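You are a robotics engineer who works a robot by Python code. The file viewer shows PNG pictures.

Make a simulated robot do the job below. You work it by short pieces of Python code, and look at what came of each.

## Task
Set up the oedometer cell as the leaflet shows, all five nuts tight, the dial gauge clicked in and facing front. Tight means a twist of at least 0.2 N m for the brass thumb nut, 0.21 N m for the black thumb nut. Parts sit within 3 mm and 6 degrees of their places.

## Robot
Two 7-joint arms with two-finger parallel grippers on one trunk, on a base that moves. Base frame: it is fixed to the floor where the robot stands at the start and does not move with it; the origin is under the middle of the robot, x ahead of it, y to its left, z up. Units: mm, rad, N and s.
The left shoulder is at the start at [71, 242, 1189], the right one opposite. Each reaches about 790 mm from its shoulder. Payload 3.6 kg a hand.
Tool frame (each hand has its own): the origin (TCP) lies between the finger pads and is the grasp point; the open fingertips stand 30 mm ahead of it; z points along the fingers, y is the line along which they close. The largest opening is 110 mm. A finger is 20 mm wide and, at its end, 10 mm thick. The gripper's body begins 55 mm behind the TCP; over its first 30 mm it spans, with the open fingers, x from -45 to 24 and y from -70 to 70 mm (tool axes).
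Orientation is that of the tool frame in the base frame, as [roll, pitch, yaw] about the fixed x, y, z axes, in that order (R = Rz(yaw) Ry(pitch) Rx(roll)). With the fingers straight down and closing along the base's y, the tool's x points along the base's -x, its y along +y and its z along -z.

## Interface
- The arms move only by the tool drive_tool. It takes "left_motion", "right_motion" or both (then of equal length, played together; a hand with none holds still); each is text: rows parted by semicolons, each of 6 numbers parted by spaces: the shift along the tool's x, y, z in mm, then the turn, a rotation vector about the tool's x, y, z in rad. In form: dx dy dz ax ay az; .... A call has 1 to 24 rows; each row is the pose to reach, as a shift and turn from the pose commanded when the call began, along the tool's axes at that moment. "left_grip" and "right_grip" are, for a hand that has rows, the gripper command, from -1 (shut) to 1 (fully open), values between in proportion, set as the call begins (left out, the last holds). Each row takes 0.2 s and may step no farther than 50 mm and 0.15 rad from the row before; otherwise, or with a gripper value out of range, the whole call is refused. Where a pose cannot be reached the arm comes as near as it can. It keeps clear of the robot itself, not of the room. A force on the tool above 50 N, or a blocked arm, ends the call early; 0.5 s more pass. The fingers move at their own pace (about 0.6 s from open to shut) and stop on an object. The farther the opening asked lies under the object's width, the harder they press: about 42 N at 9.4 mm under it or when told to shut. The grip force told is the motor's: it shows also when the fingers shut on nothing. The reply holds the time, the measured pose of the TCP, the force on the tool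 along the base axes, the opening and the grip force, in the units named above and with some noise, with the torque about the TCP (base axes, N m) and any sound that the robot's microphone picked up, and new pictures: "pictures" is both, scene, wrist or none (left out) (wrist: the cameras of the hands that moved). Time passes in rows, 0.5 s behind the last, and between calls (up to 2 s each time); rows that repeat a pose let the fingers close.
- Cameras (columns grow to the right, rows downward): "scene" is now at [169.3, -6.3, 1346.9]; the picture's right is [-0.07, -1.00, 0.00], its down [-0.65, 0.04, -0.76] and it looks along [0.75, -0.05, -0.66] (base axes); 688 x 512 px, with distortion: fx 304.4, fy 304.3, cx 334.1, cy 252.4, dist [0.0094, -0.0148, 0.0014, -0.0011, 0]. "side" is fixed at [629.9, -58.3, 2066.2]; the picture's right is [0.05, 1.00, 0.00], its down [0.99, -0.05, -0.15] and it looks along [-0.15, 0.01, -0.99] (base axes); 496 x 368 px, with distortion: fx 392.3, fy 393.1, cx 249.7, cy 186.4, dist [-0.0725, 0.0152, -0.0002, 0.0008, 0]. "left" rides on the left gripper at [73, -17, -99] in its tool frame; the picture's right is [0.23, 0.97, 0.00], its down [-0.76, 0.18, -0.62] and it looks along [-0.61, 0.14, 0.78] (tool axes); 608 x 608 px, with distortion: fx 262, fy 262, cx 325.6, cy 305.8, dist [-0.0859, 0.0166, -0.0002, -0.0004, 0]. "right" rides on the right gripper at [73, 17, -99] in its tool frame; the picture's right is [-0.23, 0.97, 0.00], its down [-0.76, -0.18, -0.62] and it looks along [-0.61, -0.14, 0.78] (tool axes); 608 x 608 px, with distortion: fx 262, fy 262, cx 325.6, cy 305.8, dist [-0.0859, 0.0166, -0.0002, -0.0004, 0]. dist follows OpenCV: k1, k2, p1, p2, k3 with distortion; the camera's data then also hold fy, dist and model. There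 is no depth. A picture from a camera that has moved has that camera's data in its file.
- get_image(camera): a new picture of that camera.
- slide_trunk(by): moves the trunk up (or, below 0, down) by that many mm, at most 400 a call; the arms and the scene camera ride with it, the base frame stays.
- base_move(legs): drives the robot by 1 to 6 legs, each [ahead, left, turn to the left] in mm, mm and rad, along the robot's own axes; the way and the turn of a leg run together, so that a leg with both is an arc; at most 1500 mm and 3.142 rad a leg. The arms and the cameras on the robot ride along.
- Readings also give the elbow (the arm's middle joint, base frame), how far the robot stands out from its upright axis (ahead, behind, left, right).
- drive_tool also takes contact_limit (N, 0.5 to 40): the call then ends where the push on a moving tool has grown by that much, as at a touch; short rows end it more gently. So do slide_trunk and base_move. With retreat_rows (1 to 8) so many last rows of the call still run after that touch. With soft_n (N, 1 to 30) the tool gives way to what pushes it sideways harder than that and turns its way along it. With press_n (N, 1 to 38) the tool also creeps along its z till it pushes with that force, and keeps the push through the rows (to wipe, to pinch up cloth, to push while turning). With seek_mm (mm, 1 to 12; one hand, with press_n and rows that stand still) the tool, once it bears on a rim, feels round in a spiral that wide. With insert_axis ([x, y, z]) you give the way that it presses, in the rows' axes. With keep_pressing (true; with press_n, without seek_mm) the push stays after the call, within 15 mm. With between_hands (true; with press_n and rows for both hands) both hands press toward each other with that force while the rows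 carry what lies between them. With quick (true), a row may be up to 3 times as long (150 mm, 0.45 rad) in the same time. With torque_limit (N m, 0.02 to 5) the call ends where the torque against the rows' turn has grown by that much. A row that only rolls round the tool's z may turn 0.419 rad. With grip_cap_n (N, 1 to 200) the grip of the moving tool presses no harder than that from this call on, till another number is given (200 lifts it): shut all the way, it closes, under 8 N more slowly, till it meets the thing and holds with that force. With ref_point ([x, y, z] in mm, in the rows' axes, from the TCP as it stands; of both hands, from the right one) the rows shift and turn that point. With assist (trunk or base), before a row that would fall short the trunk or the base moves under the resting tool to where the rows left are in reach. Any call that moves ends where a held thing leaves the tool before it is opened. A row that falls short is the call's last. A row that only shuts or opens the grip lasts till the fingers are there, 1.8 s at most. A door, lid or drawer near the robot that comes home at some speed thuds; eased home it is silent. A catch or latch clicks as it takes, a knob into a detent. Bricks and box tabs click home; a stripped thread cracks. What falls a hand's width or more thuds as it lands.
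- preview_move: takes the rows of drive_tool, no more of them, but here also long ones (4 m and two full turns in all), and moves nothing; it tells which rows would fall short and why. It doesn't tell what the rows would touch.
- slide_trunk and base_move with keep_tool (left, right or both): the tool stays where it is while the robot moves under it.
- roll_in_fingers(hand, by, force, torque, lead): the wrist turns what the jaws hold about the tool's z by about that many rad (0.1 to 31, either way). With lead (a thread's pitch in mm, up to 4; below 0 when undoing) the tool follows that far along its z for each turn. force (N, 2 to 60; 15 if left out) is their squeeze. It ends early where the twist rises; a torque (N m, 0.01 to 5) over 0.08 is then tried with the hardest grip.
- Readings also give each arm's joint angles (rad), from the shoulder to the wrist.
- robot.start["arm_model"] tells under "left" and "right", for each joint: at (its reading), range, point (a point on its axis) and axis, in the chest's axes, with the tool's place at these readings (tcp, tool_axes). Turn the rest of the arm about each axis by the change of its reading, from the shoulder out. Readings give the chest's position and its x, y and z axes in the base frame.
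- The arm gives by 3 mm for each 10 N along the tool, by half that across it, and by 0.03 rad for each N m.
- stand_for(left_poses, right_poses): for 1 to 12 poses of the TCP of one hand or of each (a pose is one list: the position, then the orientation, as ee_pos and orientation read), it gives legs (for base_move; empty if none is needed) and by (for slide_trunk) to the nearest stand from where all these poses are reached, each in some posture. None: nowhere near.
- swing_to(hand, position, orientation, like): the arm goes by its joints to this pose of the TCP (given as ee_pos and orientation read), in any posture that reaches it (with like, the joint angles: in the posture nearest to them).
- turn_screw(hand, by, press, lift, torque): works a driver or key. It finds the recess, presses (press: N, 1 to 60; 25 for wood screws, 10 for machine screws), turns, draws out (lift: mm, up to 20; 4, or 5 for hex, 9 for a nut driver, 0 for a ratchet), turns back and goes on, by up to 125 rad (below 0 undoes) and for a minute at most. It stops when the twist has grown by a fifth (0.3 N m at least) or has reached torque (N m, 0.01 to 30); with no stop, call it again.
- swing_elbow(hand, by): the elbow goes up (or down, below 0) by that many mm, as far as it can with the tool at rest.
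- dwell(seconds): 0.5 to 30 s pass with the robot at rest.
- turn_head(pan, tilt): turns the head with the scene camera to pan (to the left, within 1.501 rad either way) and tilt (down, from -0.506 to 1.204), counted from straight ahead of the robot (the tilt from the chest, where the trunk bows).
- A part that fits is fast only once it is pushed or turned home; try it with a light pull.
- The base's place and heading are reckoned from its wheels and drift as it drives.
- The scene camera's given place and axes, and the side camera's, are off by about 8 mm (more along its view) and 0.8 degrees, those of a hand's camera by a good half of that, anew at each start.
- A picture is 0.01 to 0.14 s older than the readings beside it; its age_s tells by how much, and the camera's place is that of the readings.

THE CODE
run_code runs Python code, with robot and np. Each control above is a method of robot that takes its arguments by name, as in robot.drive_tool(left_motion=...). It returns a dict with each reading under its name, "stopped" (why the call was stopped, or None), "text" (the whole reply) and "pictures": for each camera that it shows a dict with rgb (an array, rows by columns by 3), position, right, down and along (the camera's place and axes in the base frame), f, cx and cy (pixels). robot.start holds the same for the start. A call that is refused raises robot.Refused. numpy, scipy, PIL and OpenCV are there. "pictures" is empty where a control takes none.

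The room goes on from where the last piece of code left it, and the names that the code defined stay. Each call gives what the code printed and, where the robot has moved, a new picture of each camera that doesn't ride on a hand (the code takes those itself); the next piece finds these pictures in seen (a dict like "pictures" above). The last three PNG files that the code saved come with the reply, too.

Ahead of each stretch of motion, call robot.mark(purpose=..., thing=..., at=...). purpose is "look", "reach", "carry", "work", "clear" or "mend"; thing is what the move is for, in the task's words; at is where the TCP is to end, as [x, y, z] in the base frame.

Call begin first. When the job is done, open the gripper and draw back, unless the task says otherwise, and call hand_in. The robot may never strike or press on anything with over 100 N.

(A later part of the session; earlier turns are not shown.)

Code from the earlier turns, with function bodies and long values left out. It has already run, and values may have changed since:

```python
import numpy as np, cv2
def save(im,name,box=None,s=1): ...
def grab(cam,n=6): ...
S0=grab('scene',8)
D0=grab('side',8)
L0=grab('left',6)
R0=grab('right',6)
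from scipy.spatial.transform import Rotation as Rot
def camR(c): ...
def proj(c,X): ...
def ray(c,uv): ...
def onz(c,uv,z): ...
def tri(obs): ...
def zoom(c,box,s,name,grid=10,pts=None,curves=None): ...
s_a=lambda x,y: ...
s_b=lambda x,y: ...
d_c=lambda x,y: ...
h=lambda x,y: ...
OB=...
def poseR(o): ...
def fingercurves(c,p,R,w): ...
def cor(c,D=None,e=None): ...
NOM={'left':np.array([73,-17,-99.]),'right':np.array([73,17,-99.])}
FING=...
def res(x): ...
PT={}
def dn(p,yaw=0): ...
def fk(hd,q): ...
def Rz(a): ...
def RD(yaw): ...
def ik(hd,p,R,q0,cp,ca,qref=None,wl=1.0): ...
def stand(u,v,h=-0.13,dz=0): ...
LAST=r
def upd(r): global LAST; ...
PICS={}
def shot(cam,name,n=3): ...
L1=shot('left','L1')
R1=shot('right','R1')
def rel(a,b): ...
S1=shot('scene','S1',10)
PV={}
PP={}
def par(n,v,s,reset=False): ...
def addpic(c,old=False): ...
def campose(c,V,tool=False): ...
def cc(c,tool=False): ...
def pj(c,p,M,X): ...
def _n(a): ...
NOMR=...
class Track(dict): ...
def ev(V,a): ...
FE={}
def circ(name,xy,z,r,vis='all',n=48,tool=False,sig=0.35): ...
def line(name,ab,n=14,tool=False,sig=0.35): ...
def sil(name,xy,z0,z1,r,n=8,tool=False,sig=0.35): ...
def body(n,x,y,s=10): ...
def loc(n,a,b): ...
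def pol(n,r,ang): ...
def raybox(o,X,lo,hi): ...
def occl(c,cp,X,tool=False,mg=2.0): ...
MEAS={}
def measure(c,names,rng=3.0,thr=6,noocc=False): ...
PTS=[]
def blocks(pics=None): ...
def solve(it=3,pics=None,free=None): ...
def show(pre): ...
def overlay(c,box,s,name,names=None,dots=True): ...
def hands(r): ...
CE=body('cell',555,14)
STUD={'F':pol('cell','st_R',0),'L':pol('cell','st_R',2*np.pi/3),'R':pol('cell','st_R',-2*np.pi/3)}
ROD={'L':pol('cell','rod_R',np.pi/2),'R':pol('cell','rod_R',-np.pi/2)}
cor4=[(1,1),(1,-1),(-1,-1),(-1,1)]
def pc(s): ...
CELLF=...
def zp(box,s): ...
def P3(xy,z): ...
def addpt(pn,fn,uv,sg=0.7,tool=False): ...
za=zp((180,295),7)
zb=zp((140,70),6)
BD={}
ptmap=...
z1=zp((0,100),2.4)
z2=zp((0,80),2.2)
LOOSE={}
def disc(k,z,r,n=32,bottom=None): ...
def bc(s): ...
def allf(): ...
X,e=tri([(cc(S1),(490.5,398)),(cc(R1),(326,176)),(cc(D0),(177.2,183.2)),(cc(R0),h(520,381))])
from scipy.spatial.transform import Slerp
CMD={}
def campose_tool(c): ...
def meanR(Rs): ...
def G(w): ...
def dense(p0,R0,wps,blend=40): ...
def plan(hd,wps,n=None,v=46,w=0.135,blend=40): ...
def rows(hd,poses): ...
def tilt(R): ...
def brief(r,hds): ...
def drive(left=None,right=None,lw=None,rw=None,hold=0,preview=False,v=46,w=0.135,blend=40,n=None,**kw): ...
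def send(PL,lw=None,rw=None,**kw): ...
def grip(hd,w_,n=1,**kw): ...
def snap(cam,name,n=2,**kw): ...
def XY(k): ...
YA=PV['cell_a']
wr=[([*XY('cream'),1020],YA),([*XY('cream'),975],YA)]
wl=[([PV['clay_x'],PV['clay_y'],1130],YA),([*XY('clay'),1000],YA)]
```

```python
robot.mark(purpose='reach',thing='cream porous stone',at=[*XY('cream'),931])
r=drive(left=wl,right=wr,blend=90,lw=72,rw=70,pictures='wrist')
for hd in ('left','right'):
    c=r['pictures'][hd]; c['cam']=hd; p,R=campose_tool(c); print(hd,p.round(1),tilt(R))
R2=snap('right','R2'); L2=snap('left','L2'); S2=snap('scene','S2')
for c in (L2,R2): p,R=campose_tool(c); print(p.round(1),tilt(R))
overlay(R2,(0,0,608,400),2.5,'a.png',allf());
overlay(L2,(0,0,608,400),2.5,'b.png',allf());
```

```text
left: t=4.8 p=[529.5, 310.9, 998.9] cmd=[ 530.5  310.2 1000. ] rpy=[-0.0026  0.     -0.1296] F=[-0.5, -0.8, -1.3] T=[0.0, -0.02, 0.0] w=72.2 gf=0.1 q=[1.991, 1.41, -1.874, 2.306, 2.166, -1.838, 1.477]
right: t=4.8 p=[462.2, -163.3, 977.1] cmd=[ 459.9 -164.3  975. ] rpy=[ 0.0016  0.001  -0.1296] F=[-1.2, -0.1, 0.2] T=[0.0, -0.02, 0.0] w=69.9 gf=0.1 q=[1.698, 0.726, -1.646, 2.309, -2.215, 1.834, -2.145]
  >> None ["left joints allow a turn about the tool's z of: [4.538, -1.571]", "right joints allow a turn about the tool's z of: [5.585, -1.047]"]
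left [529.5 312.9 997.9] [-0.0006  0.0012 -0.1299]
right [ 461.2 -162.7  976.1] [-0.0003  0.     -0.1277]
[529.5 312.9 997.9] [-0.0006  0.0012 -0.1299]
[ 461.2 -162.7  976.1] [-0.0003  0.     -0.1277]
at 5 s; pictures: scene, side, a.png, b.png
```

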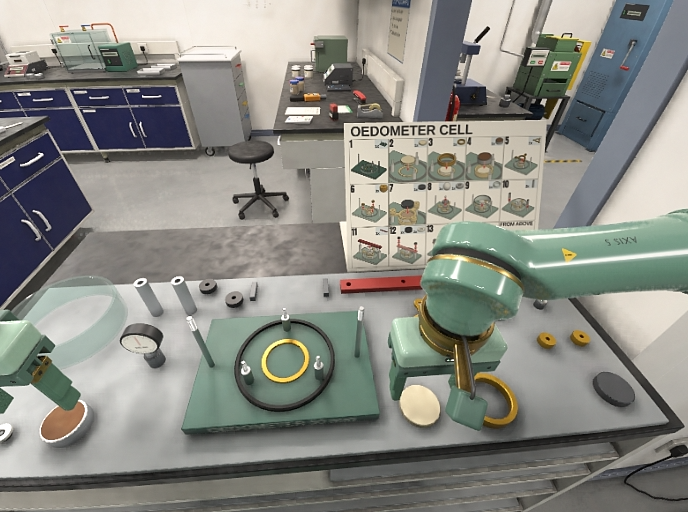

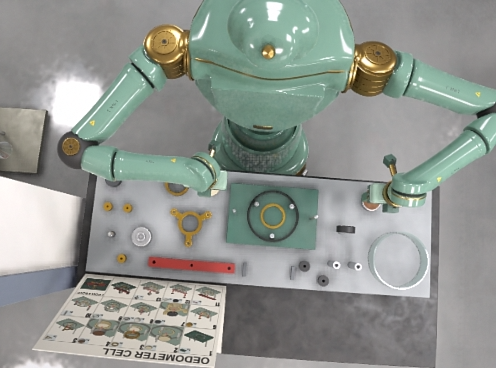

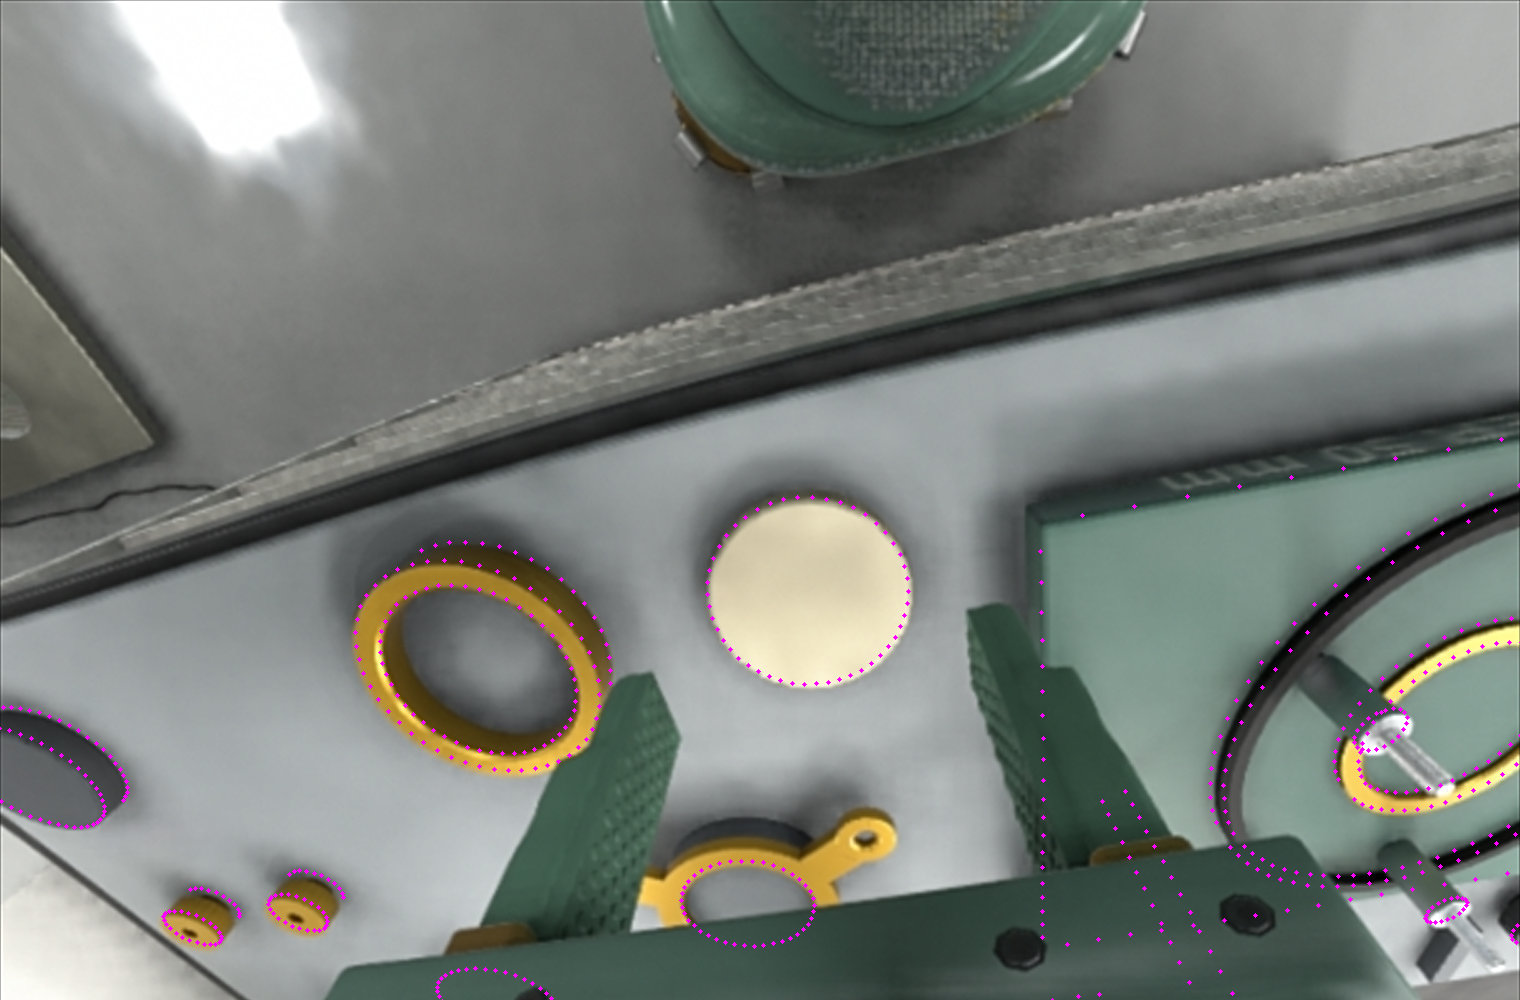

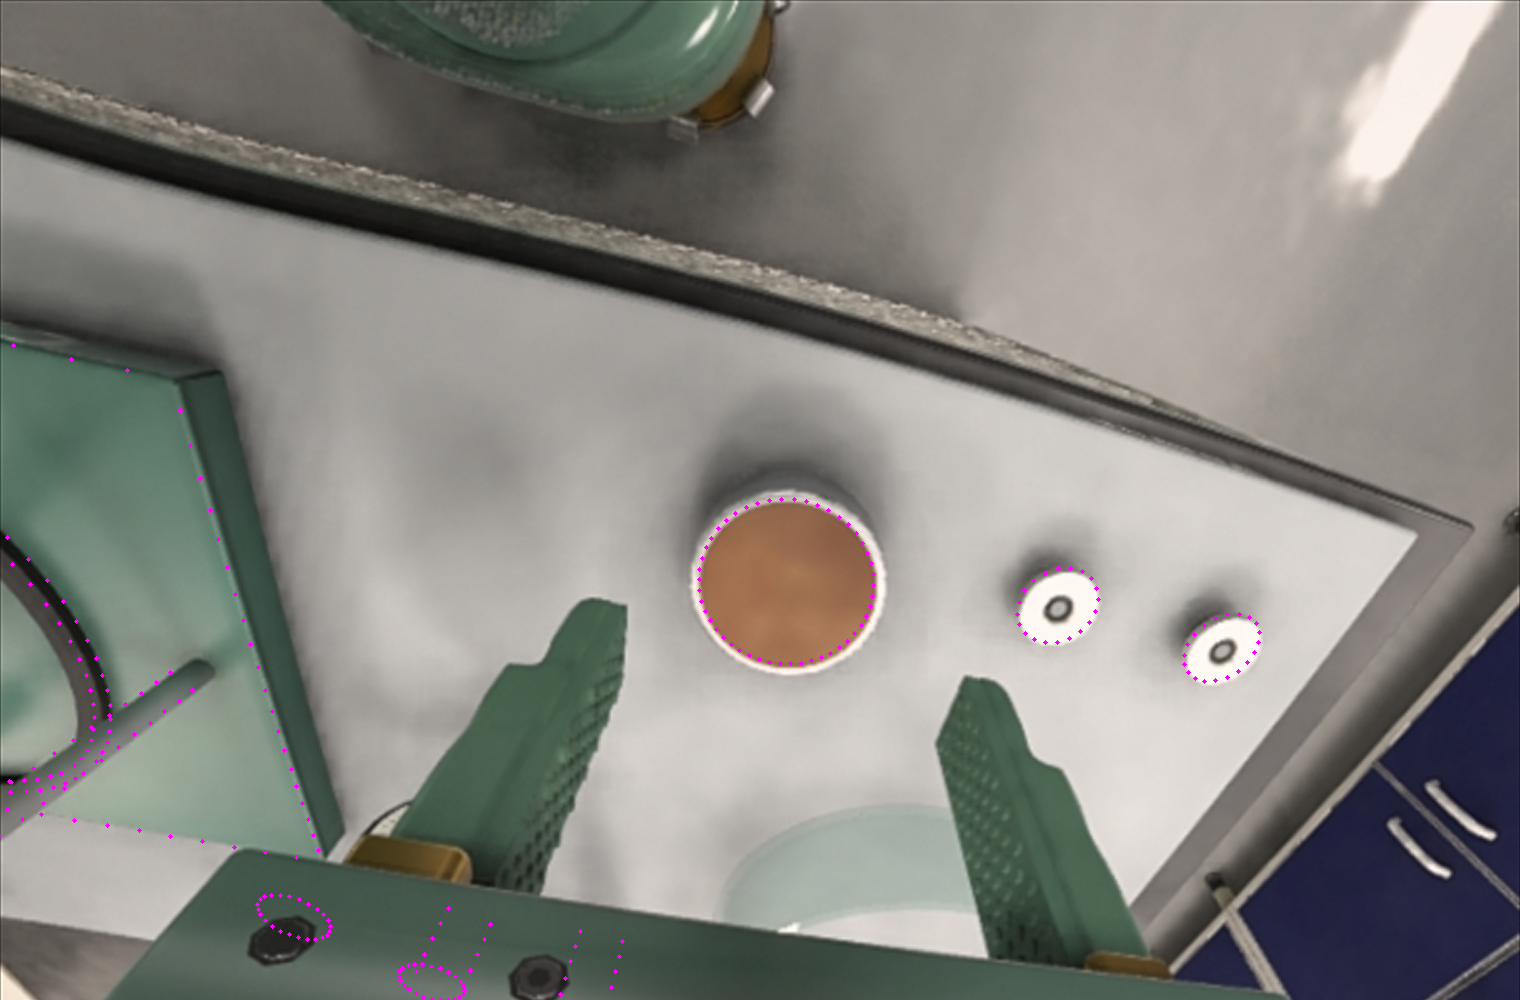

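```python
def fingers(c):
    w=c['w']; nm=[]; k=par(f"w_{c['name']}_",0,0.15)
    for s in (1,-1):
        y=lambda V,s=s:s*(w/2+V['f_dy']+V[k])
        for t,ab,n in (('far',lambda V,cp,y=y:([-V['f_hx'],y(V),28],[-V['f_hx'],y(V),-5]),12),('tip',lambda V,cp,y=y:([-9,y(V),V['f_z']],[9,y(V),V['f_z']]),8),('end',lambda V,cp,y=y,s=s:([V['f_hx2'],y(V)+s*0.8,V['f_z']],[V['f_hx2'],y(V)+s*4.5,V['f_z']]),3)):
            q=f"{c['name']}_f{t}{s}"; line(q,ab,n,True,0.5); FE[q]['noocc']=True; nm.append(q)
    return nm
par('f_hx2',10,0.4)
PV['br_z']=PV['pl_z']+4; PV['br_ri']=71; PV['br_ro']=76
HP=[L0,R0,L1,R1,L2,R2]
for c in HP: c['ff']=fingers(c)
for rng in (3,2,1.5,1.5):
    for c in (S0,D0,L0,R0,S1,L1,R1,L2,R2): measure(c,allf()+c.get('ff',[]),rng*(1.5 if c['name'] in('L2','R2') else 1))
    print(solve(2))
show('m_ o');show('cell pl_ st_ rod_ yr_ br_ mat f_'); show('cream dark clay gr_ w1 w2 w_z w_r'); show('e_R2 e_L2')
overlay(R2,(130,180,450,350),4.7,'a.png');
overlay(L2,(190,170,520,350),4.6,'b.png');
overlay(R2,(440,180,608,400),5,'c.png');
```

```text
(np.float64(0.6), 7012)
(np.float64(0.538), 6994)
(np.float64(0.514), 6972)
(np.float64(0.509), 6976)
m_scene0=-1.32(0.59)  m_scene1=2.04(0.66)  m_scene2=0.15(0.77)  m_scene3=0.0079(0.0013)  m_scene4=0.0024(0.0013)  m_scene5=-0.0037(0.0012)  m_side0=5.89(1.9)  m_side1=-2.31(3.1)  m_side2=0.28(1.4)  m_side3=-0.0112(0.003)  m_side4=-0.0019(0.0021)  m_side5=-0.0071(0.0019)  m_left0=2.78(0.16)  m_left1=-3.36(0.33)  m_left2=4.94(0.63)  m_left3=-0.0021(0.0012)  m_left4=0.0139(0.001)  m_left5=0.0020(0.0007)  m_right0=-0.41(0.17)  m_right1=-2.54(0.33)  m_right2=-1.46(0.65)  m_right3=-0.0047(0.0011)  m_right4=0.0065(0.001)  m_right5=-0.0094(0.00071)  ox=-0.30(0.5)  oy=1.18(0.59)  oa=-0.0032(0.001)
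mat=896.35(0.71)  cell_x=559.04(0.47)  cell_y=16.02(0.32)  cell_a=-0.1280(0.00096)  pl_z=916.93(0.67)  pl_hx=87.41(0.11)  pl_hy=130.13(0.15)  yr_z=920.22(0.67)  yr_ri=29.85(0.06)  yr_ro=35.54(0.062)  br_z=920.29(0.67)  br_ri=68.52(0.088)  br_ro=75.43(0.09)  st_R=58.21(0.12)  st_zs=946.95(0.67)  st_zt=967.58(0.88)  st_rs=6.53(0.074)  st_r=3.00(-1)  rod_R=110.17(0.13)  rod_z=1030.12(0.86)  rod_r=3.80(0.031)  f_hx=9.62(0.11)  f_dy=0.21(0.21)  f_z=30.17(0.46)  f_hx2=9.67(0.12)
cream_x=460.45(0.48)  cream_y=-163.58(0.37)  dark_x=422.56(0.61)  dark_y=-457.94(0.62)  clay_x=530.73(0.53)  clay_y=310.47(0.46)  w1_x=531.45(0.58)  w1_y=392.92(0.57)  w2_x=539.14(0.61)  w2_y=452.45(0.67)  gr_x=447.43(0.51)  gr_y=-263.19(0.43)  cream_z=905.15(0.68)  dark_z=907.33(0.71)  clay_z=918.01(0.7)  w_z=909.51(0.75)  gr_z=909.92(0.68)  cream_r=27.77(0.041)  dark_r=24.68(0.064)  clay_r=27.50(-1)  clay_ri=24.62(0.045)  w_r=12.14(0.046)  gr_ro=36.11(0.054)  gr_ri=29.00(0.047)
e_R20_=-0.39(0.35)  e_R21_=-0.23(0.35)  e_R22_=0.59(0.35)  e_R23_=0.0034(0.0011)  e_R24_=0.0011(0.00093)  e_R25_=0.0008(0.00078)  e_L20_=-0.45(0.45)  e_L21_=-0.09(0.39)  e_L22_=0.02(0.38)  e_L23_=0.0006(0.0013)  e_L24_=0.0005(0.001)  e_L25_=-0.0018(0.00082)
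at 5 s; pictures: a.png, b.png, c.png
```

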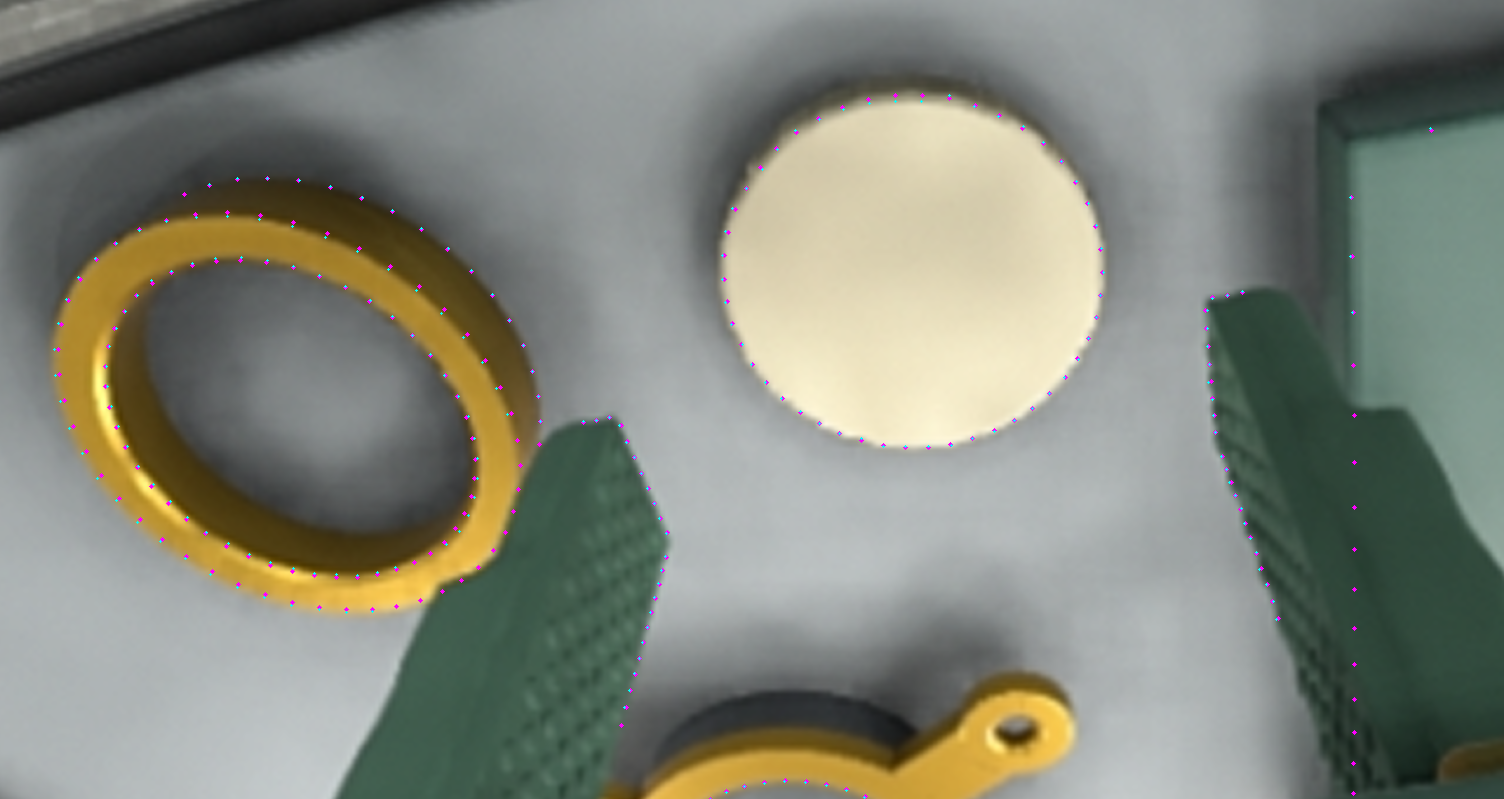

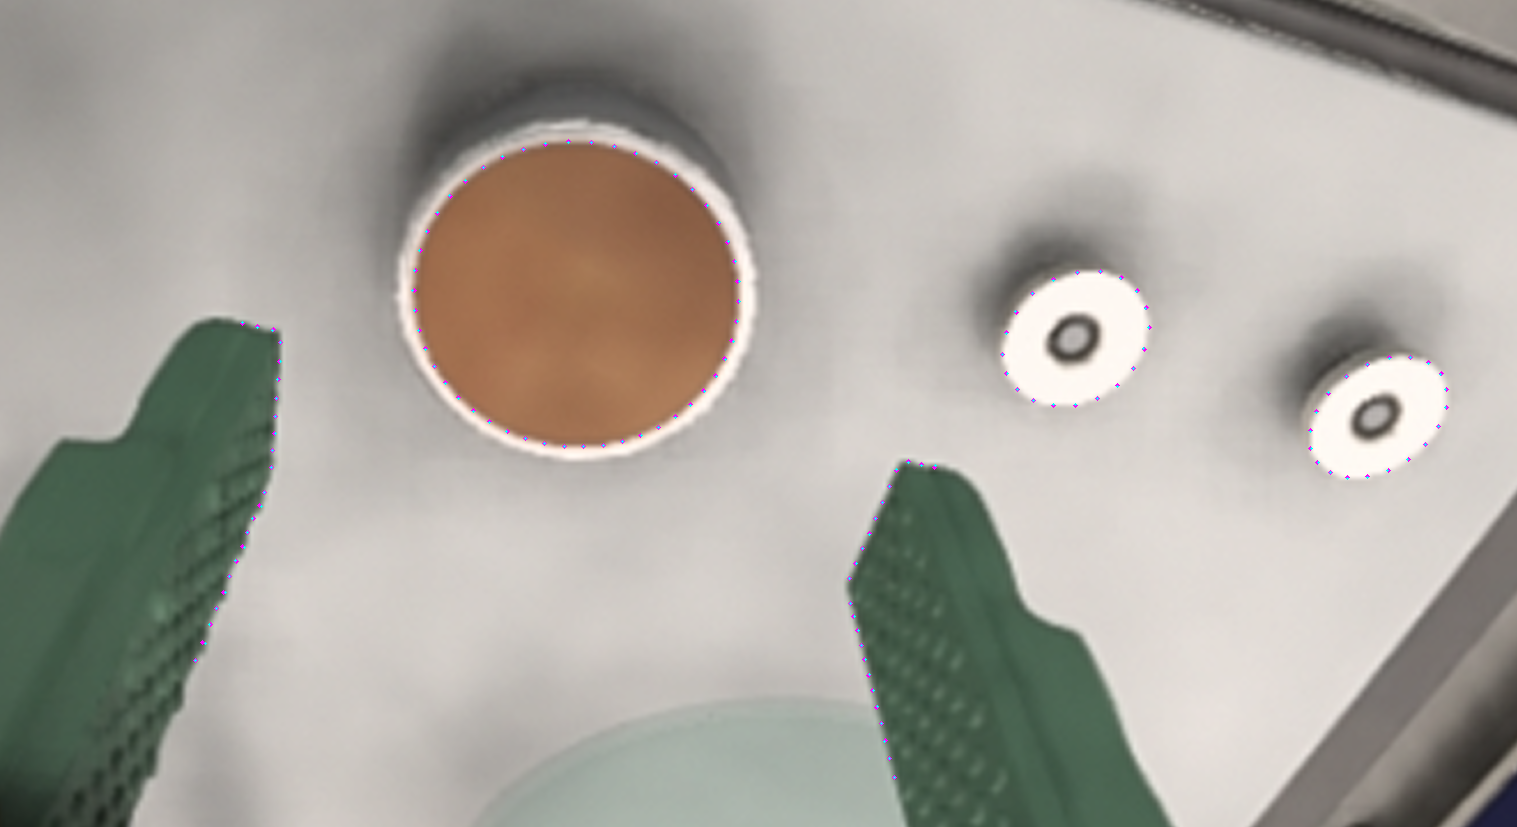

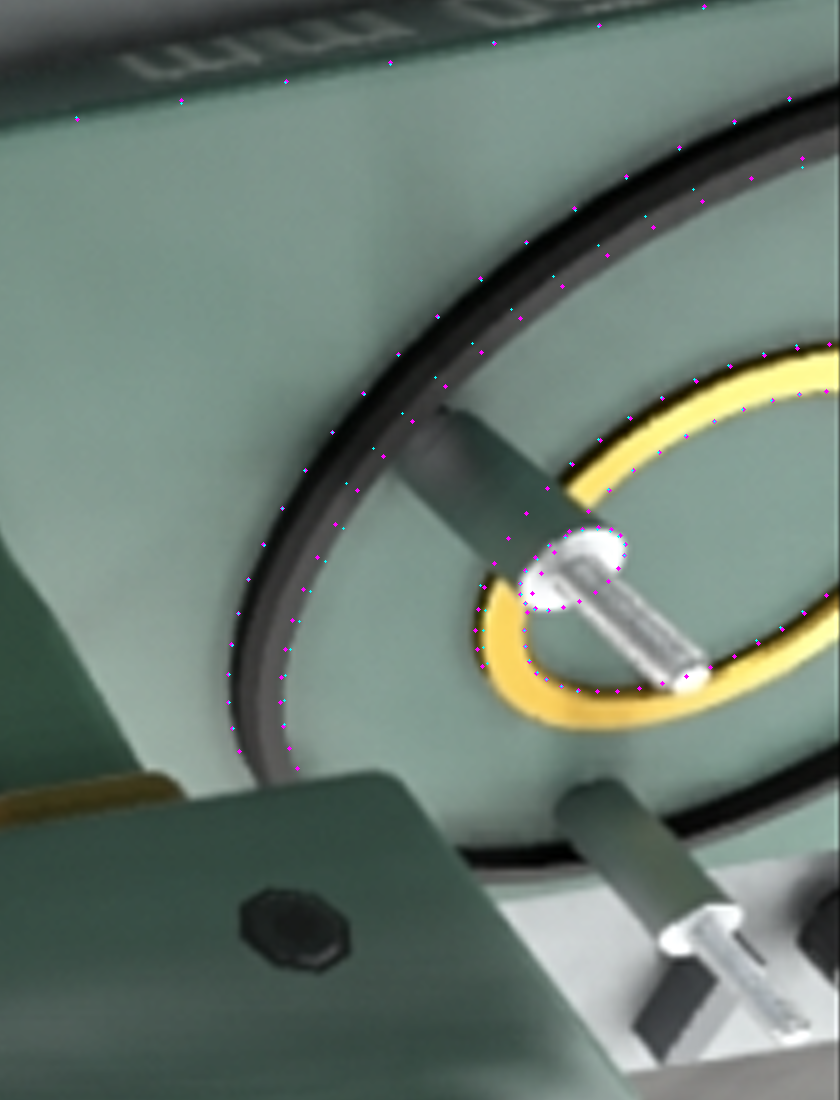

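```python
def toolfit(c):
    p,M=campose(c,PV); pt,Mt=campose(c,PV,True); R=M.T@Mt; return p-R@pt,R
def rebase(c,rot=False):
    p,R=toolfit(c); hd=c['cam']; print(hd,'fit',p.round(2),tilt(R),'minus cmd',(p-CMD[hd][0]).round(2),Rot.from_matrix(R@CMD[hd][1].T).as_rotvec().round(4))
    CMD[hd]=(p,R if rot else CMD[hd][1])
rebase(R2); rebase(L2)
drive(right=[([*XY('cream'),PV['cream_z']-4.3+30],YA)],v=30)
r=grip('right',51)
R3=snap('right','R3')
overlay(R3,(130,180,480,400),4.3,'a.png',allf());
```

```text
right fit [ 461.01 -162.87  975.23] [ 0.0018  0.0031 -0.1277] minus cmd [1.07 1.42 0.23] [0.0022 0.0028 0.0003]
left fit [529.39 312.46 997.78] [-0.0014  0.0017 -0.1282] minus cmd [-1.14  2.23 -2.22] [-0.0012  0.0018 -0.0002]
right: t=5.8 p=[459.6, -164.9, 933.8] cmd=[ 460.5 -163.6  930.8] rpy=[ 0.0016 -0.001  -0.1266] F=[-0.7, -0.5, 0.6] T=[0.01, 0.02, -0.04] w=69.9 gf=0.0 q=[1.611, 0.724, -1.719, 2.292, -2.316, 1.758, -2.11]
  >> None ["right joints allow a turn about the tool's z of: [5.585, -1.047]"]
right: t=6.4 p=[460.0, -164.9, 934.0] cmd=[ 460.5 -163.6  930.8] rpy=[ 0.0016 -0.001  -0.1266] F=[0.5, 0.1, 1.1] T=[0.01, -0.04, -0.01] w=54.8 gf=16.3 q=[1.611, 0.724, -1.719, 2.29, -2.316, 1.758, -2.112]
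  >> None ['left_mean force: [0.01, -0.16, 0.0]', 'right_mean force: [0.13, -0.01, 0.21]', "right joints allow a turn about the tool's z of: [5.585, -1.047]"]
at 6 s; pictures: scene, side, a.png
```

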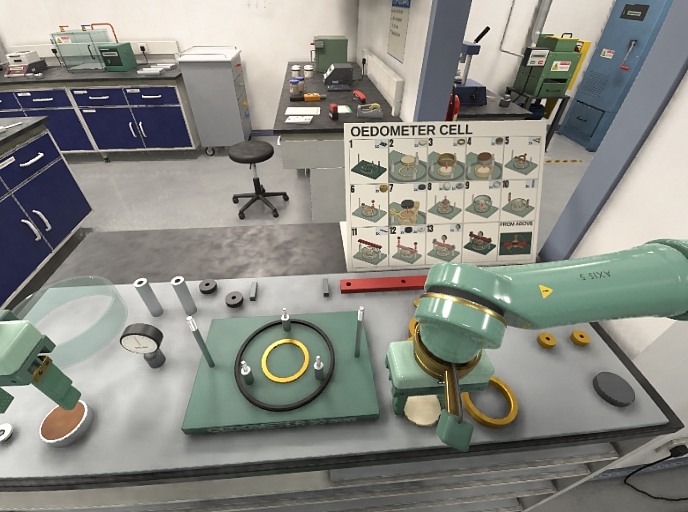

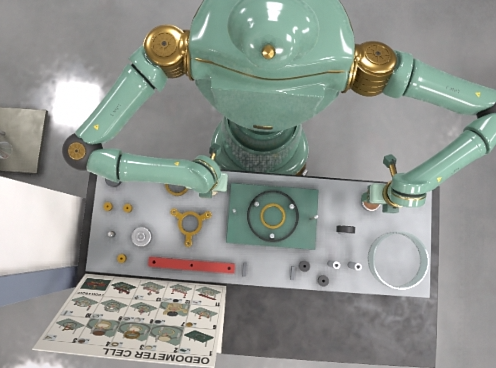

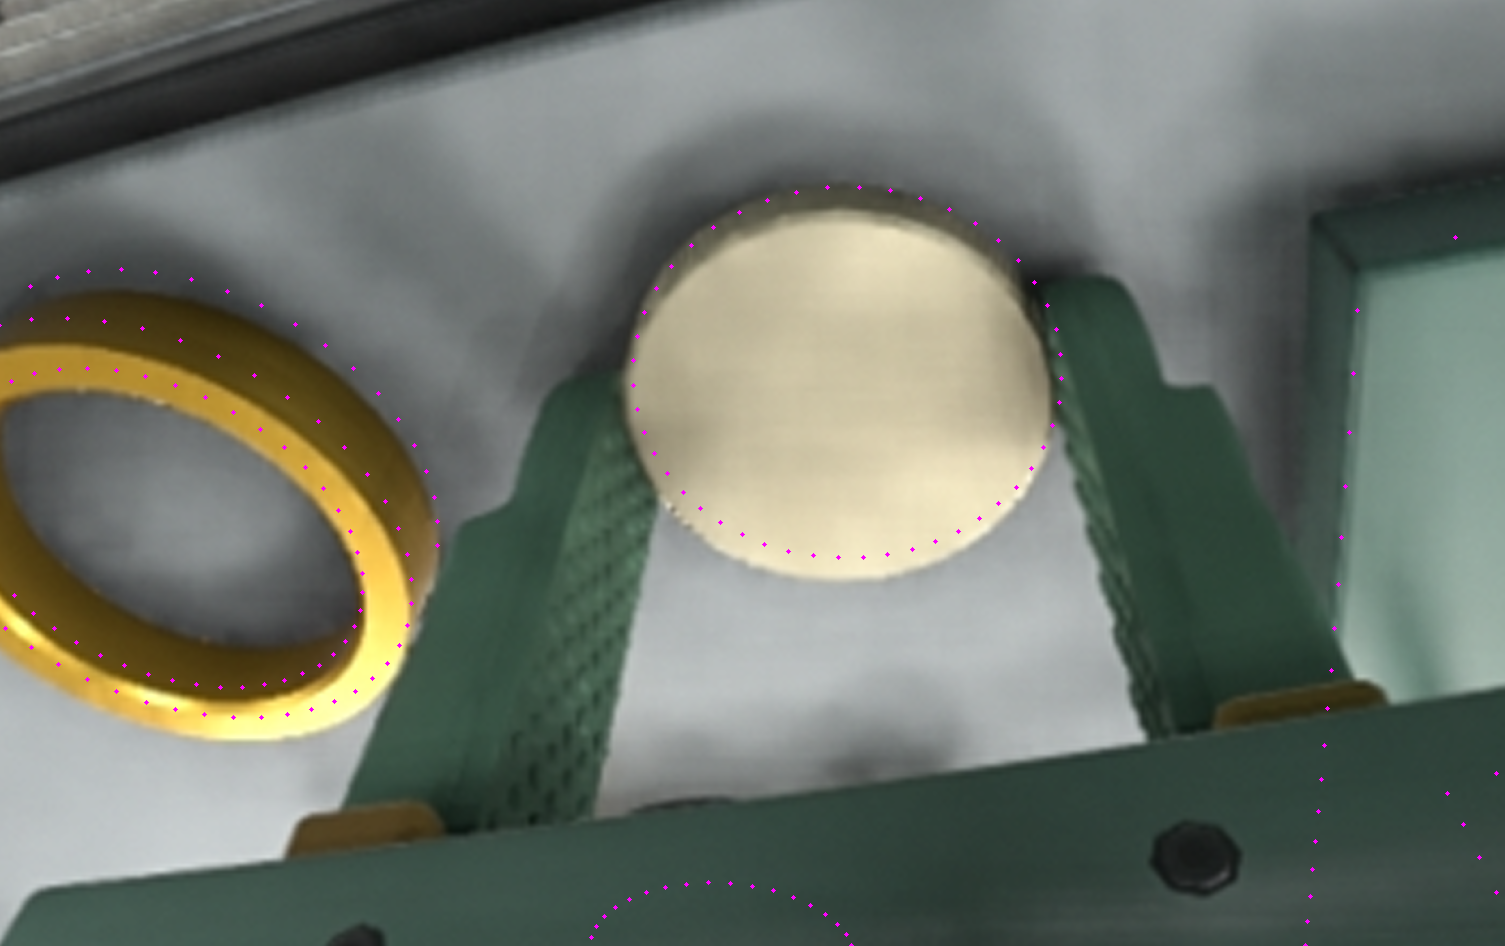

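```python
p,R=campose_tool(R3); print('campose',p.round(1),tilt(R))
def loosen(c,s=2.0,a=0.004):
    for i in range(6): PP[f"e_{c['name']}{i}_"]=(0,s if i<3 else a)
def localfit(c,names,rngs=(8,5,3,2,1.5),extra=(),pics=None):
    for rng in rngs:
        measure(c,names,rng); q=solve(2,pics=pics or [c['name']],free=lambda k:k.startswith(f"e_{c['name']}") and len(k)==len(c['name'])+4 or k==f"w_{c['name']}_" or any(k.startswith(e) for e in extra))
    return q
loosen(R3); R3['ff']=fingers(R3)
print(localfit(R3,[f for f in allf() if not f.startswith('cream')]+R3['ff']))
p,R=toolfit(R3); print(p.round(2),tilt(R)); show('e_R3')
print(LAST['chest position'],LAST['chest axes'],LAST['robot x, y, heading'])
def fkw(r,hd):
    p,R,_,_=fk(hd,r[hd+'_joint angles']); ca=np.array(r['chest axes']).T; return np.array(r['chest position'])+ca@p,ca@R
print(fkw(LAST,'right')[0],fkw(LAST,'left')[0],LAST['left_ee_pos'])
overlay(R3,(0,150,608,400),2.5,'a.png',allf());
```

```text
campose [ 461.4 -164.9  932.7] [ 0.001  -0.001  -0.1277]
(np.float64(0.934), 195)
[ 459.1  -163.9   931.14] [ 0.0022  0.0043 -0.1263]
e_R30_=0.03(0.18)  e_R31_=-2.18(0.22)  e_R32_=-0.34(0.099)  e_R33_=0.0054(0.0016)  e_R34_=0.0008(0.00073)  e_R35_=-0.0011(0.00057)
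[187.0, 15.7, 1191.8] [[0.9804, -0.1356, -0.1428], [0.137, 0.9906, -0.0001], [0.1414, -0.0195, 0.9898]] [136.9, 27.0, -0.14]
[ 460.42099096 -164.24258368  931.48456843] [531.54882036 311.71219538 997.45566123] [530.8, 310.8, 997.6]
at 6 s; pictures: a.png
```

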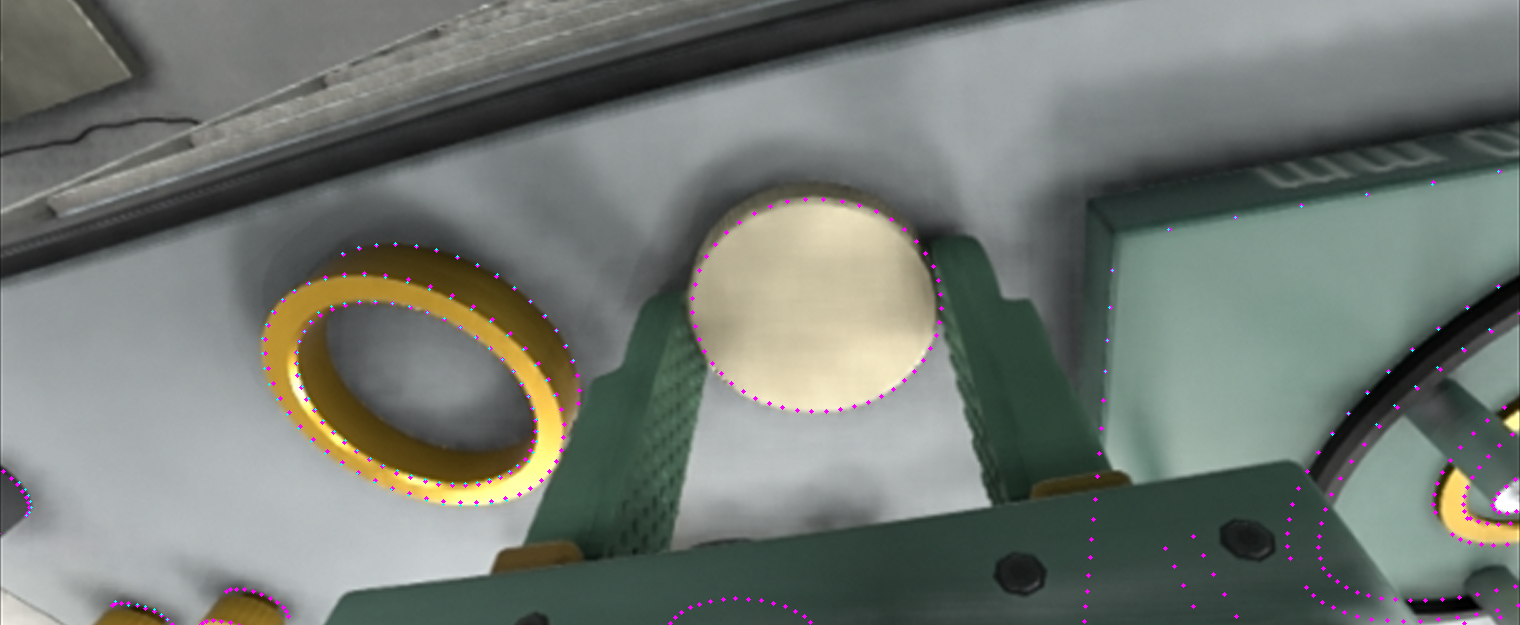

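```python
def addpic(c,old=False):
    c['old']=old; c['M']=camR(c); c['f32']=c['rgb'].astype(np.float32)
    for i in range(6): par(f"e_{c['name']}{i}_",0,(1.3 if i<3 else 0.0015),True)
    PICS[c['name']]=c
for c in PICS.values(): loosen(c,1.3,0.0015)
def seedpose(c,p,R):
    pt,Mt=campose(c,PV,True); pc_=p+R@pt; M=Mt@R.T
    d=np.r_[(pc_-c['position'])@c['M'].T,Rot.from_matrix((M@c['M'].T).T).as_rotvec()]
    for i in range(6): PV[f"e_{c['name']}{i}_"]=d[i]-PV[f"m_{c['cam']}{i}"]
def hsnap(hd,name,n=2,**kw):
    c=snap(hd,name,n,**kw); seedpose(c,*CMD[hd]); c['hands'][hd]=(*CMD[hd],c['w']); c['cmd']=CMD[hd]; return c
def held(name,z,r,n=48,vis='all',x=0,y=0,sz=1.0):
    par(name+'_x',x,3,True);par(name+'_y',y,1.0,True);par(name+'_z',z,sz,True)
    circ(name,lambda V:(V[name+'_x'],V[name+'_y']),name+'_z',r,n=n,tool=True,vis=vis); FE[name]['noocc']=True
    return name
rebase(R3)
CELL=lambda u=0,v=0:np.array(loc('cell',u,v)(PV))
robot.mark(purpose='carry',thing='cream porous stone',at=[*CELL(),951])
drive(right=[([*CMD['right'][0][:2],1075],YA),([*CELL(),1075],YA),([*CELL(),962],YA)],blend=70)
R4=hsnap('right','R4',held={'right':[([-31,-31,24],[31,31,36])]})
held('h_cream',26,'cream_r')
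print(localfit(R4,CELLF+['h_cream'],rngs=(5,3,2,1.5),extra=['h_cream']))
show('h_cream e_R4'); p,R=toolfit(R4); print(p.round(2),tilt(R))
overlay(R4,(0,60,608,400),2.5,'a.png');
overlay(R4,(220,170,430,340),7,'b.png',allf()+['h_cream']);
```

```text
right fit [ 459.1  -163.9   931.14] [ 0.0022  0.0043 -0.1263] minus cmd [-1.36 -0.32  0.29] [0.0027 0.004  0.0017]
right: t=9.1 p=[556.7, 14.7, 965.1] cmd=[559.  16. 962.] rpy=[ 0.0016 -0.001  -0.1266] F=[-0.6, -0.5, -1.9] T=[0.0, 0.01, 0.0] w=54.8 gf=16.5 q=[1.686, 0.077, -1.655, 1.623, -2.162, 1.794, -2.161]
  >> None ["right joints allow a turn about the tool's z of: [5.585, -0.873]"]
(np.float64(0.825), 240)
e_R40_=0.13(0.16)  e_R41_=-0.74(0.12)  e_R42_=-0.16(0.055)  e_R43_=0.0021(0.00068)  e_R44_=0.0009(0.00082)  e_R45_=0.0022(0.00042)  h_cream_x=-1.17(0.14)  h_cream_y=-0.17(0.067)  h_cream_z=25.46(0.19)
[557.05  15.81 963.83] [ 0.002   0.0014 -0.1277]
at 9 s; pictures: scene, side, a.png, b.png
```

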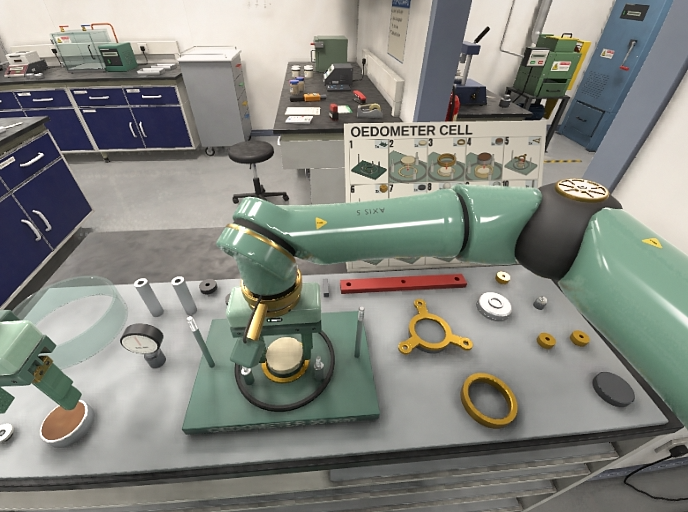

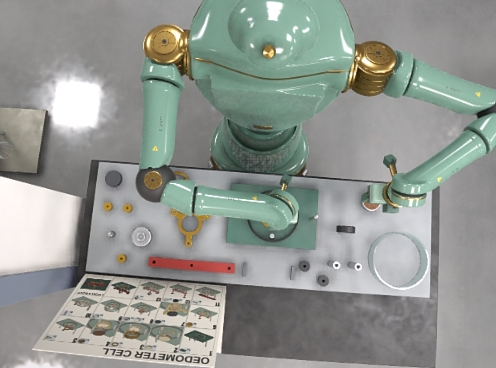

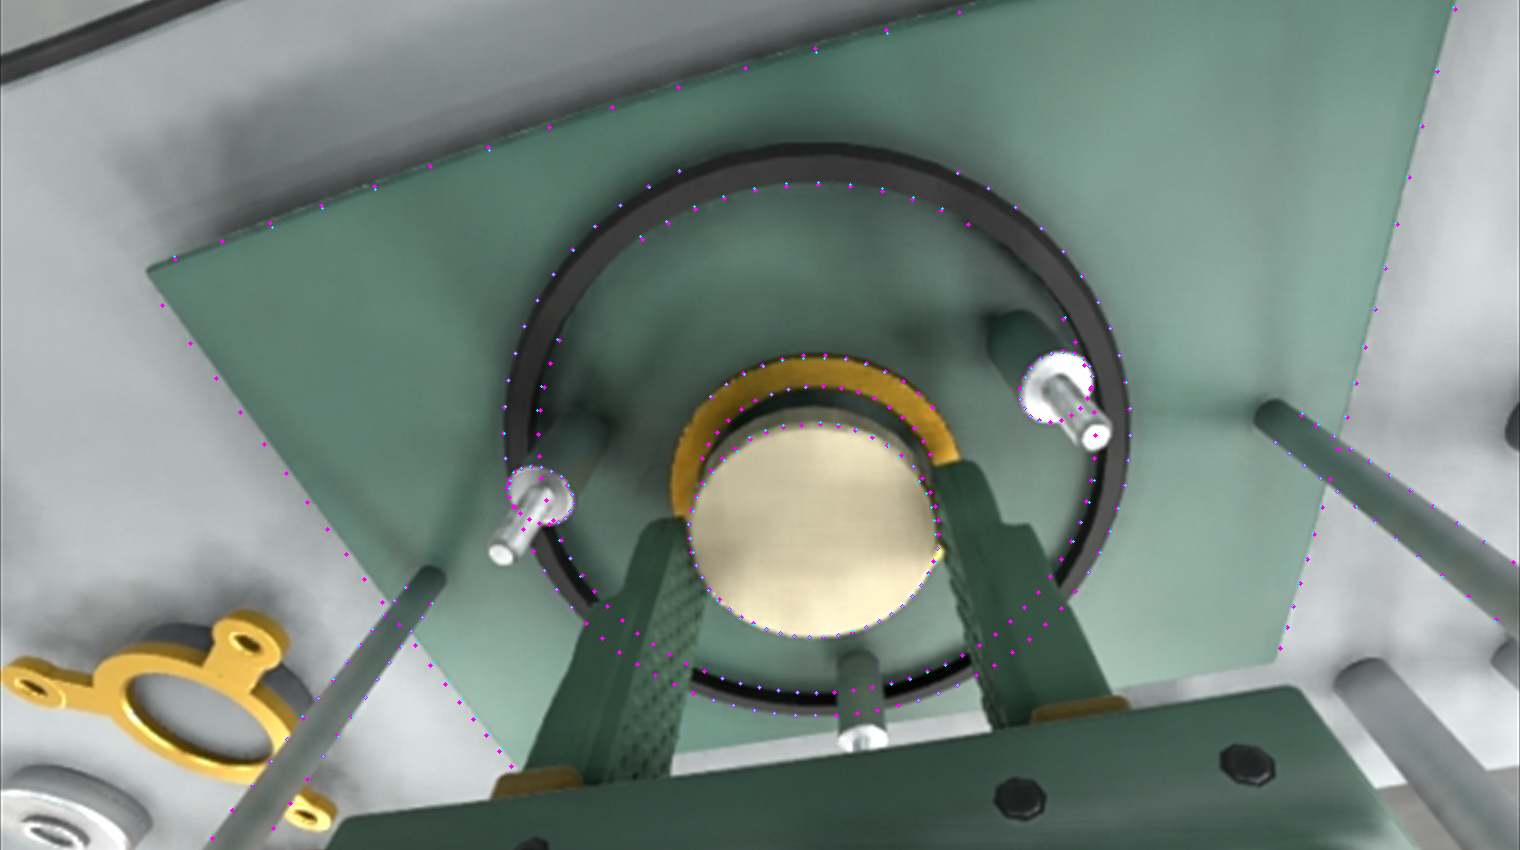

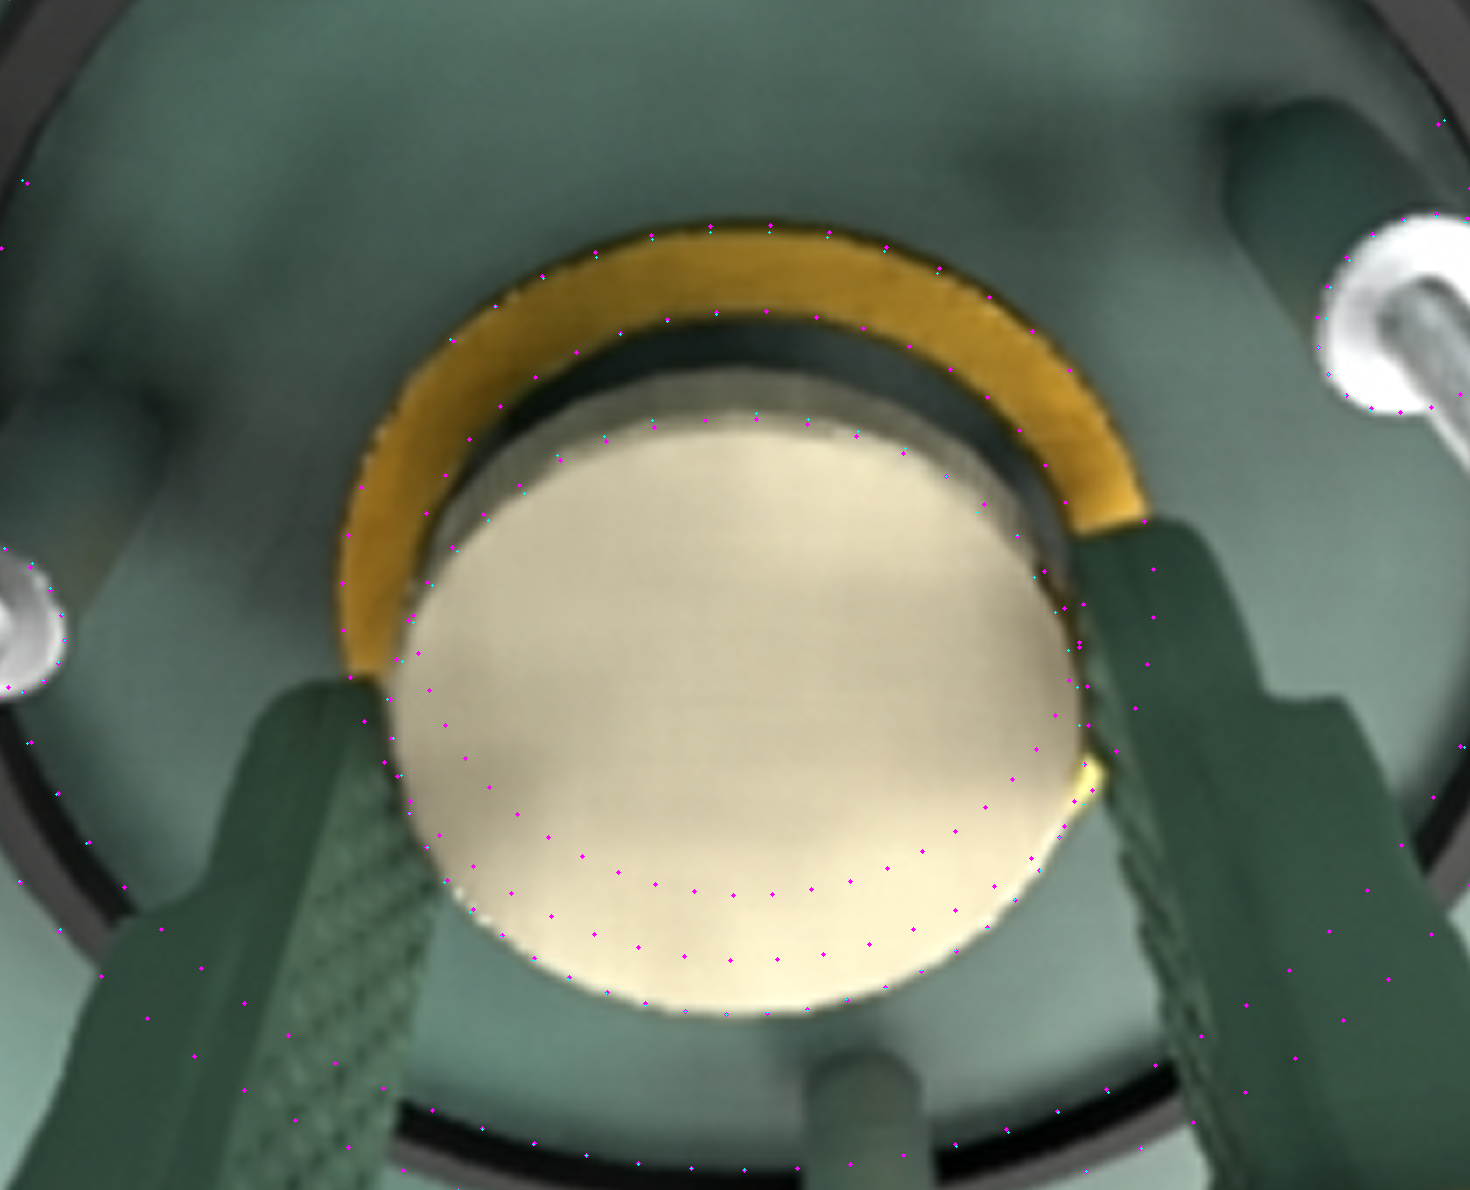

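```python
for k,f in STUD.items(): circ('stt'+k,f,'st_zt','st_rt',n=12,sig=0.6,vis='far0'); 
par('st_rt',2.8,0.5)
for k,f in STUD.items(): sil('stc'+k,f,lambda V:V['st_zs']+9,lambda V:V['st_zt']-2,'st_r',n=5,sig=0.6); sil('stp'+k,f,lambda V:V['pl_z']+6,lambda V:V['st_zs']-3,'st_rp',n=6,sig=0.7)
par('st_rp',6.3,0.7)
CLOSE=[a+k+s for k in STUD for a,s in (('stt',''),('stc','+'),('stc','-'),('stp','+'),('stp','-'))]
circ('yr_ot',CE,'yr_z','yr_rot',vis='near0'); par('yr_rot',35.5,1)
R3['ff']=[]
for c in (R3,R4): loosen(c,1.3,0.0015)
for rng in (2.5,2,1.5):
    measure(R4,[f for f in CELLF if f!='yr_ob']+CLOSE+['h_cream','yr_ot'],rng); MEAS.pop(('R4','yr_ob'),None)
    measure(R2,allf()+CLOSE+R2['ff'],rng)
    print(solve(2))
show('m_right m_left');show('cell pl_ st_ rod_ yr_ br_ mat f_ h_cream'); show('cream dark clay gr_')
for c in (R2,R3,R4): p,R=toolfit(c); print(c['name'],p.round(2),tilt(R),campose_tool(c)[0].round(1),c['tp'])
print(fkw(LAST,'right')[0])
overlay(R4,(160,100,520,380),4.2,'a.png');
```

```text
(np.float64(0.537), 7511)
(np.float64(0.534), 7506)
(np.float64(0.531), 7493)
m_left0=2.84(0.17)  m_left1=-3.48(0.32)  m_left2=4.82(0.55)  m_left3=-0.0025(0.0012)  m_left4=0.0136(0.0011)  m_left5=0.0021(0.00071)  m_right0=-0.20(0.15)  m_right1=-2.44(0.3)  m_right2=-1.53(0.56)  m_right3=-0.0036(0.00088)  m_right4=0.0054(0.00092)  m_right5=-0.0093(0.0007)
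mat=896.17(0.69)  cell_x=559.38(0.6)  cell_y=15.72(0.52)  cell_a=-0.1284(0.001)  pl_z=916.65(0.65)  pl_hx=87.26(0.16)  pl_hy=129.99(0.23)  yr_z=920.11(0.65)  yr_ri=29.86(0.071)  yr_ro=35.58(0.079)  br_z=920.73(0.65)  br_ri=68.78(0.12)  br_ro=75.35(0.13)  st_R=58.19(0.11)  st_zs=946.94(0.64)  st_zt=968.31(0.68)  st_rs=6.47(0.049)  st_r=2.95(0.055)  rod_R=110.27(0.19)  rod_z=1030.03(0.83)  rod_r=3.86(0.022)  f_hx=9.62(0.11)  f_dy=0.29(0.18)  f_z=30.32(0.44)  f_hx2=9.68(0.12)  h_cream_x=-1.09(0.34)  h_cream_y=-0.11(0.1)  h_cream_z=25.48(0.55)  st_rt=2.25(0.15)  st_rp=6.39(0.084)  yr_rot=36.04(0.096)
cream_x=460.67(0.59)  cream_y=-163.88(0.57)  dark_x=422.61(0.71)  dark_y=-458.43(0.93)  clay_x=531.21(0.67)  clay_y=310.19(0.77)  gr_x=447.58(0.61)  gr_y=-263.54(0.66)  cream_z=905.07(0.66)  dark_z=907.38(0.69)  clay_z=917.91(0.68)  gr_z=909.85(0.66)  cream_r=27.78(0.055)  dark_r=24.68(0.072)  clay_r=27.50(-1)  clay_ri=24.62(0.057)  gr_ro=36.16(0.072)  gr_ri=29.01(0.06)
R2 [ 461.2  -163.19  975.12] [ 0.0015  0.0012 -0.1275] [ 461.2 -162.7  976.1] [ 462.2 -163.3  977.1]
R3 [ 459.37 -164.34  930.9 ] [ 0.002   0.0007 -0.1269] [ 461.4 -164.9  932.7] [ 460.  -164.9  934. ]
R4 [557.41  15.55 964.12] [-0.0006  0.0009 -0.1278] [557.8  15.3 964.3] [556.7  14.7 965.1]
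[556.71004281  14.31897086 964.50313942]
at 9 s; pictures: a.png
```

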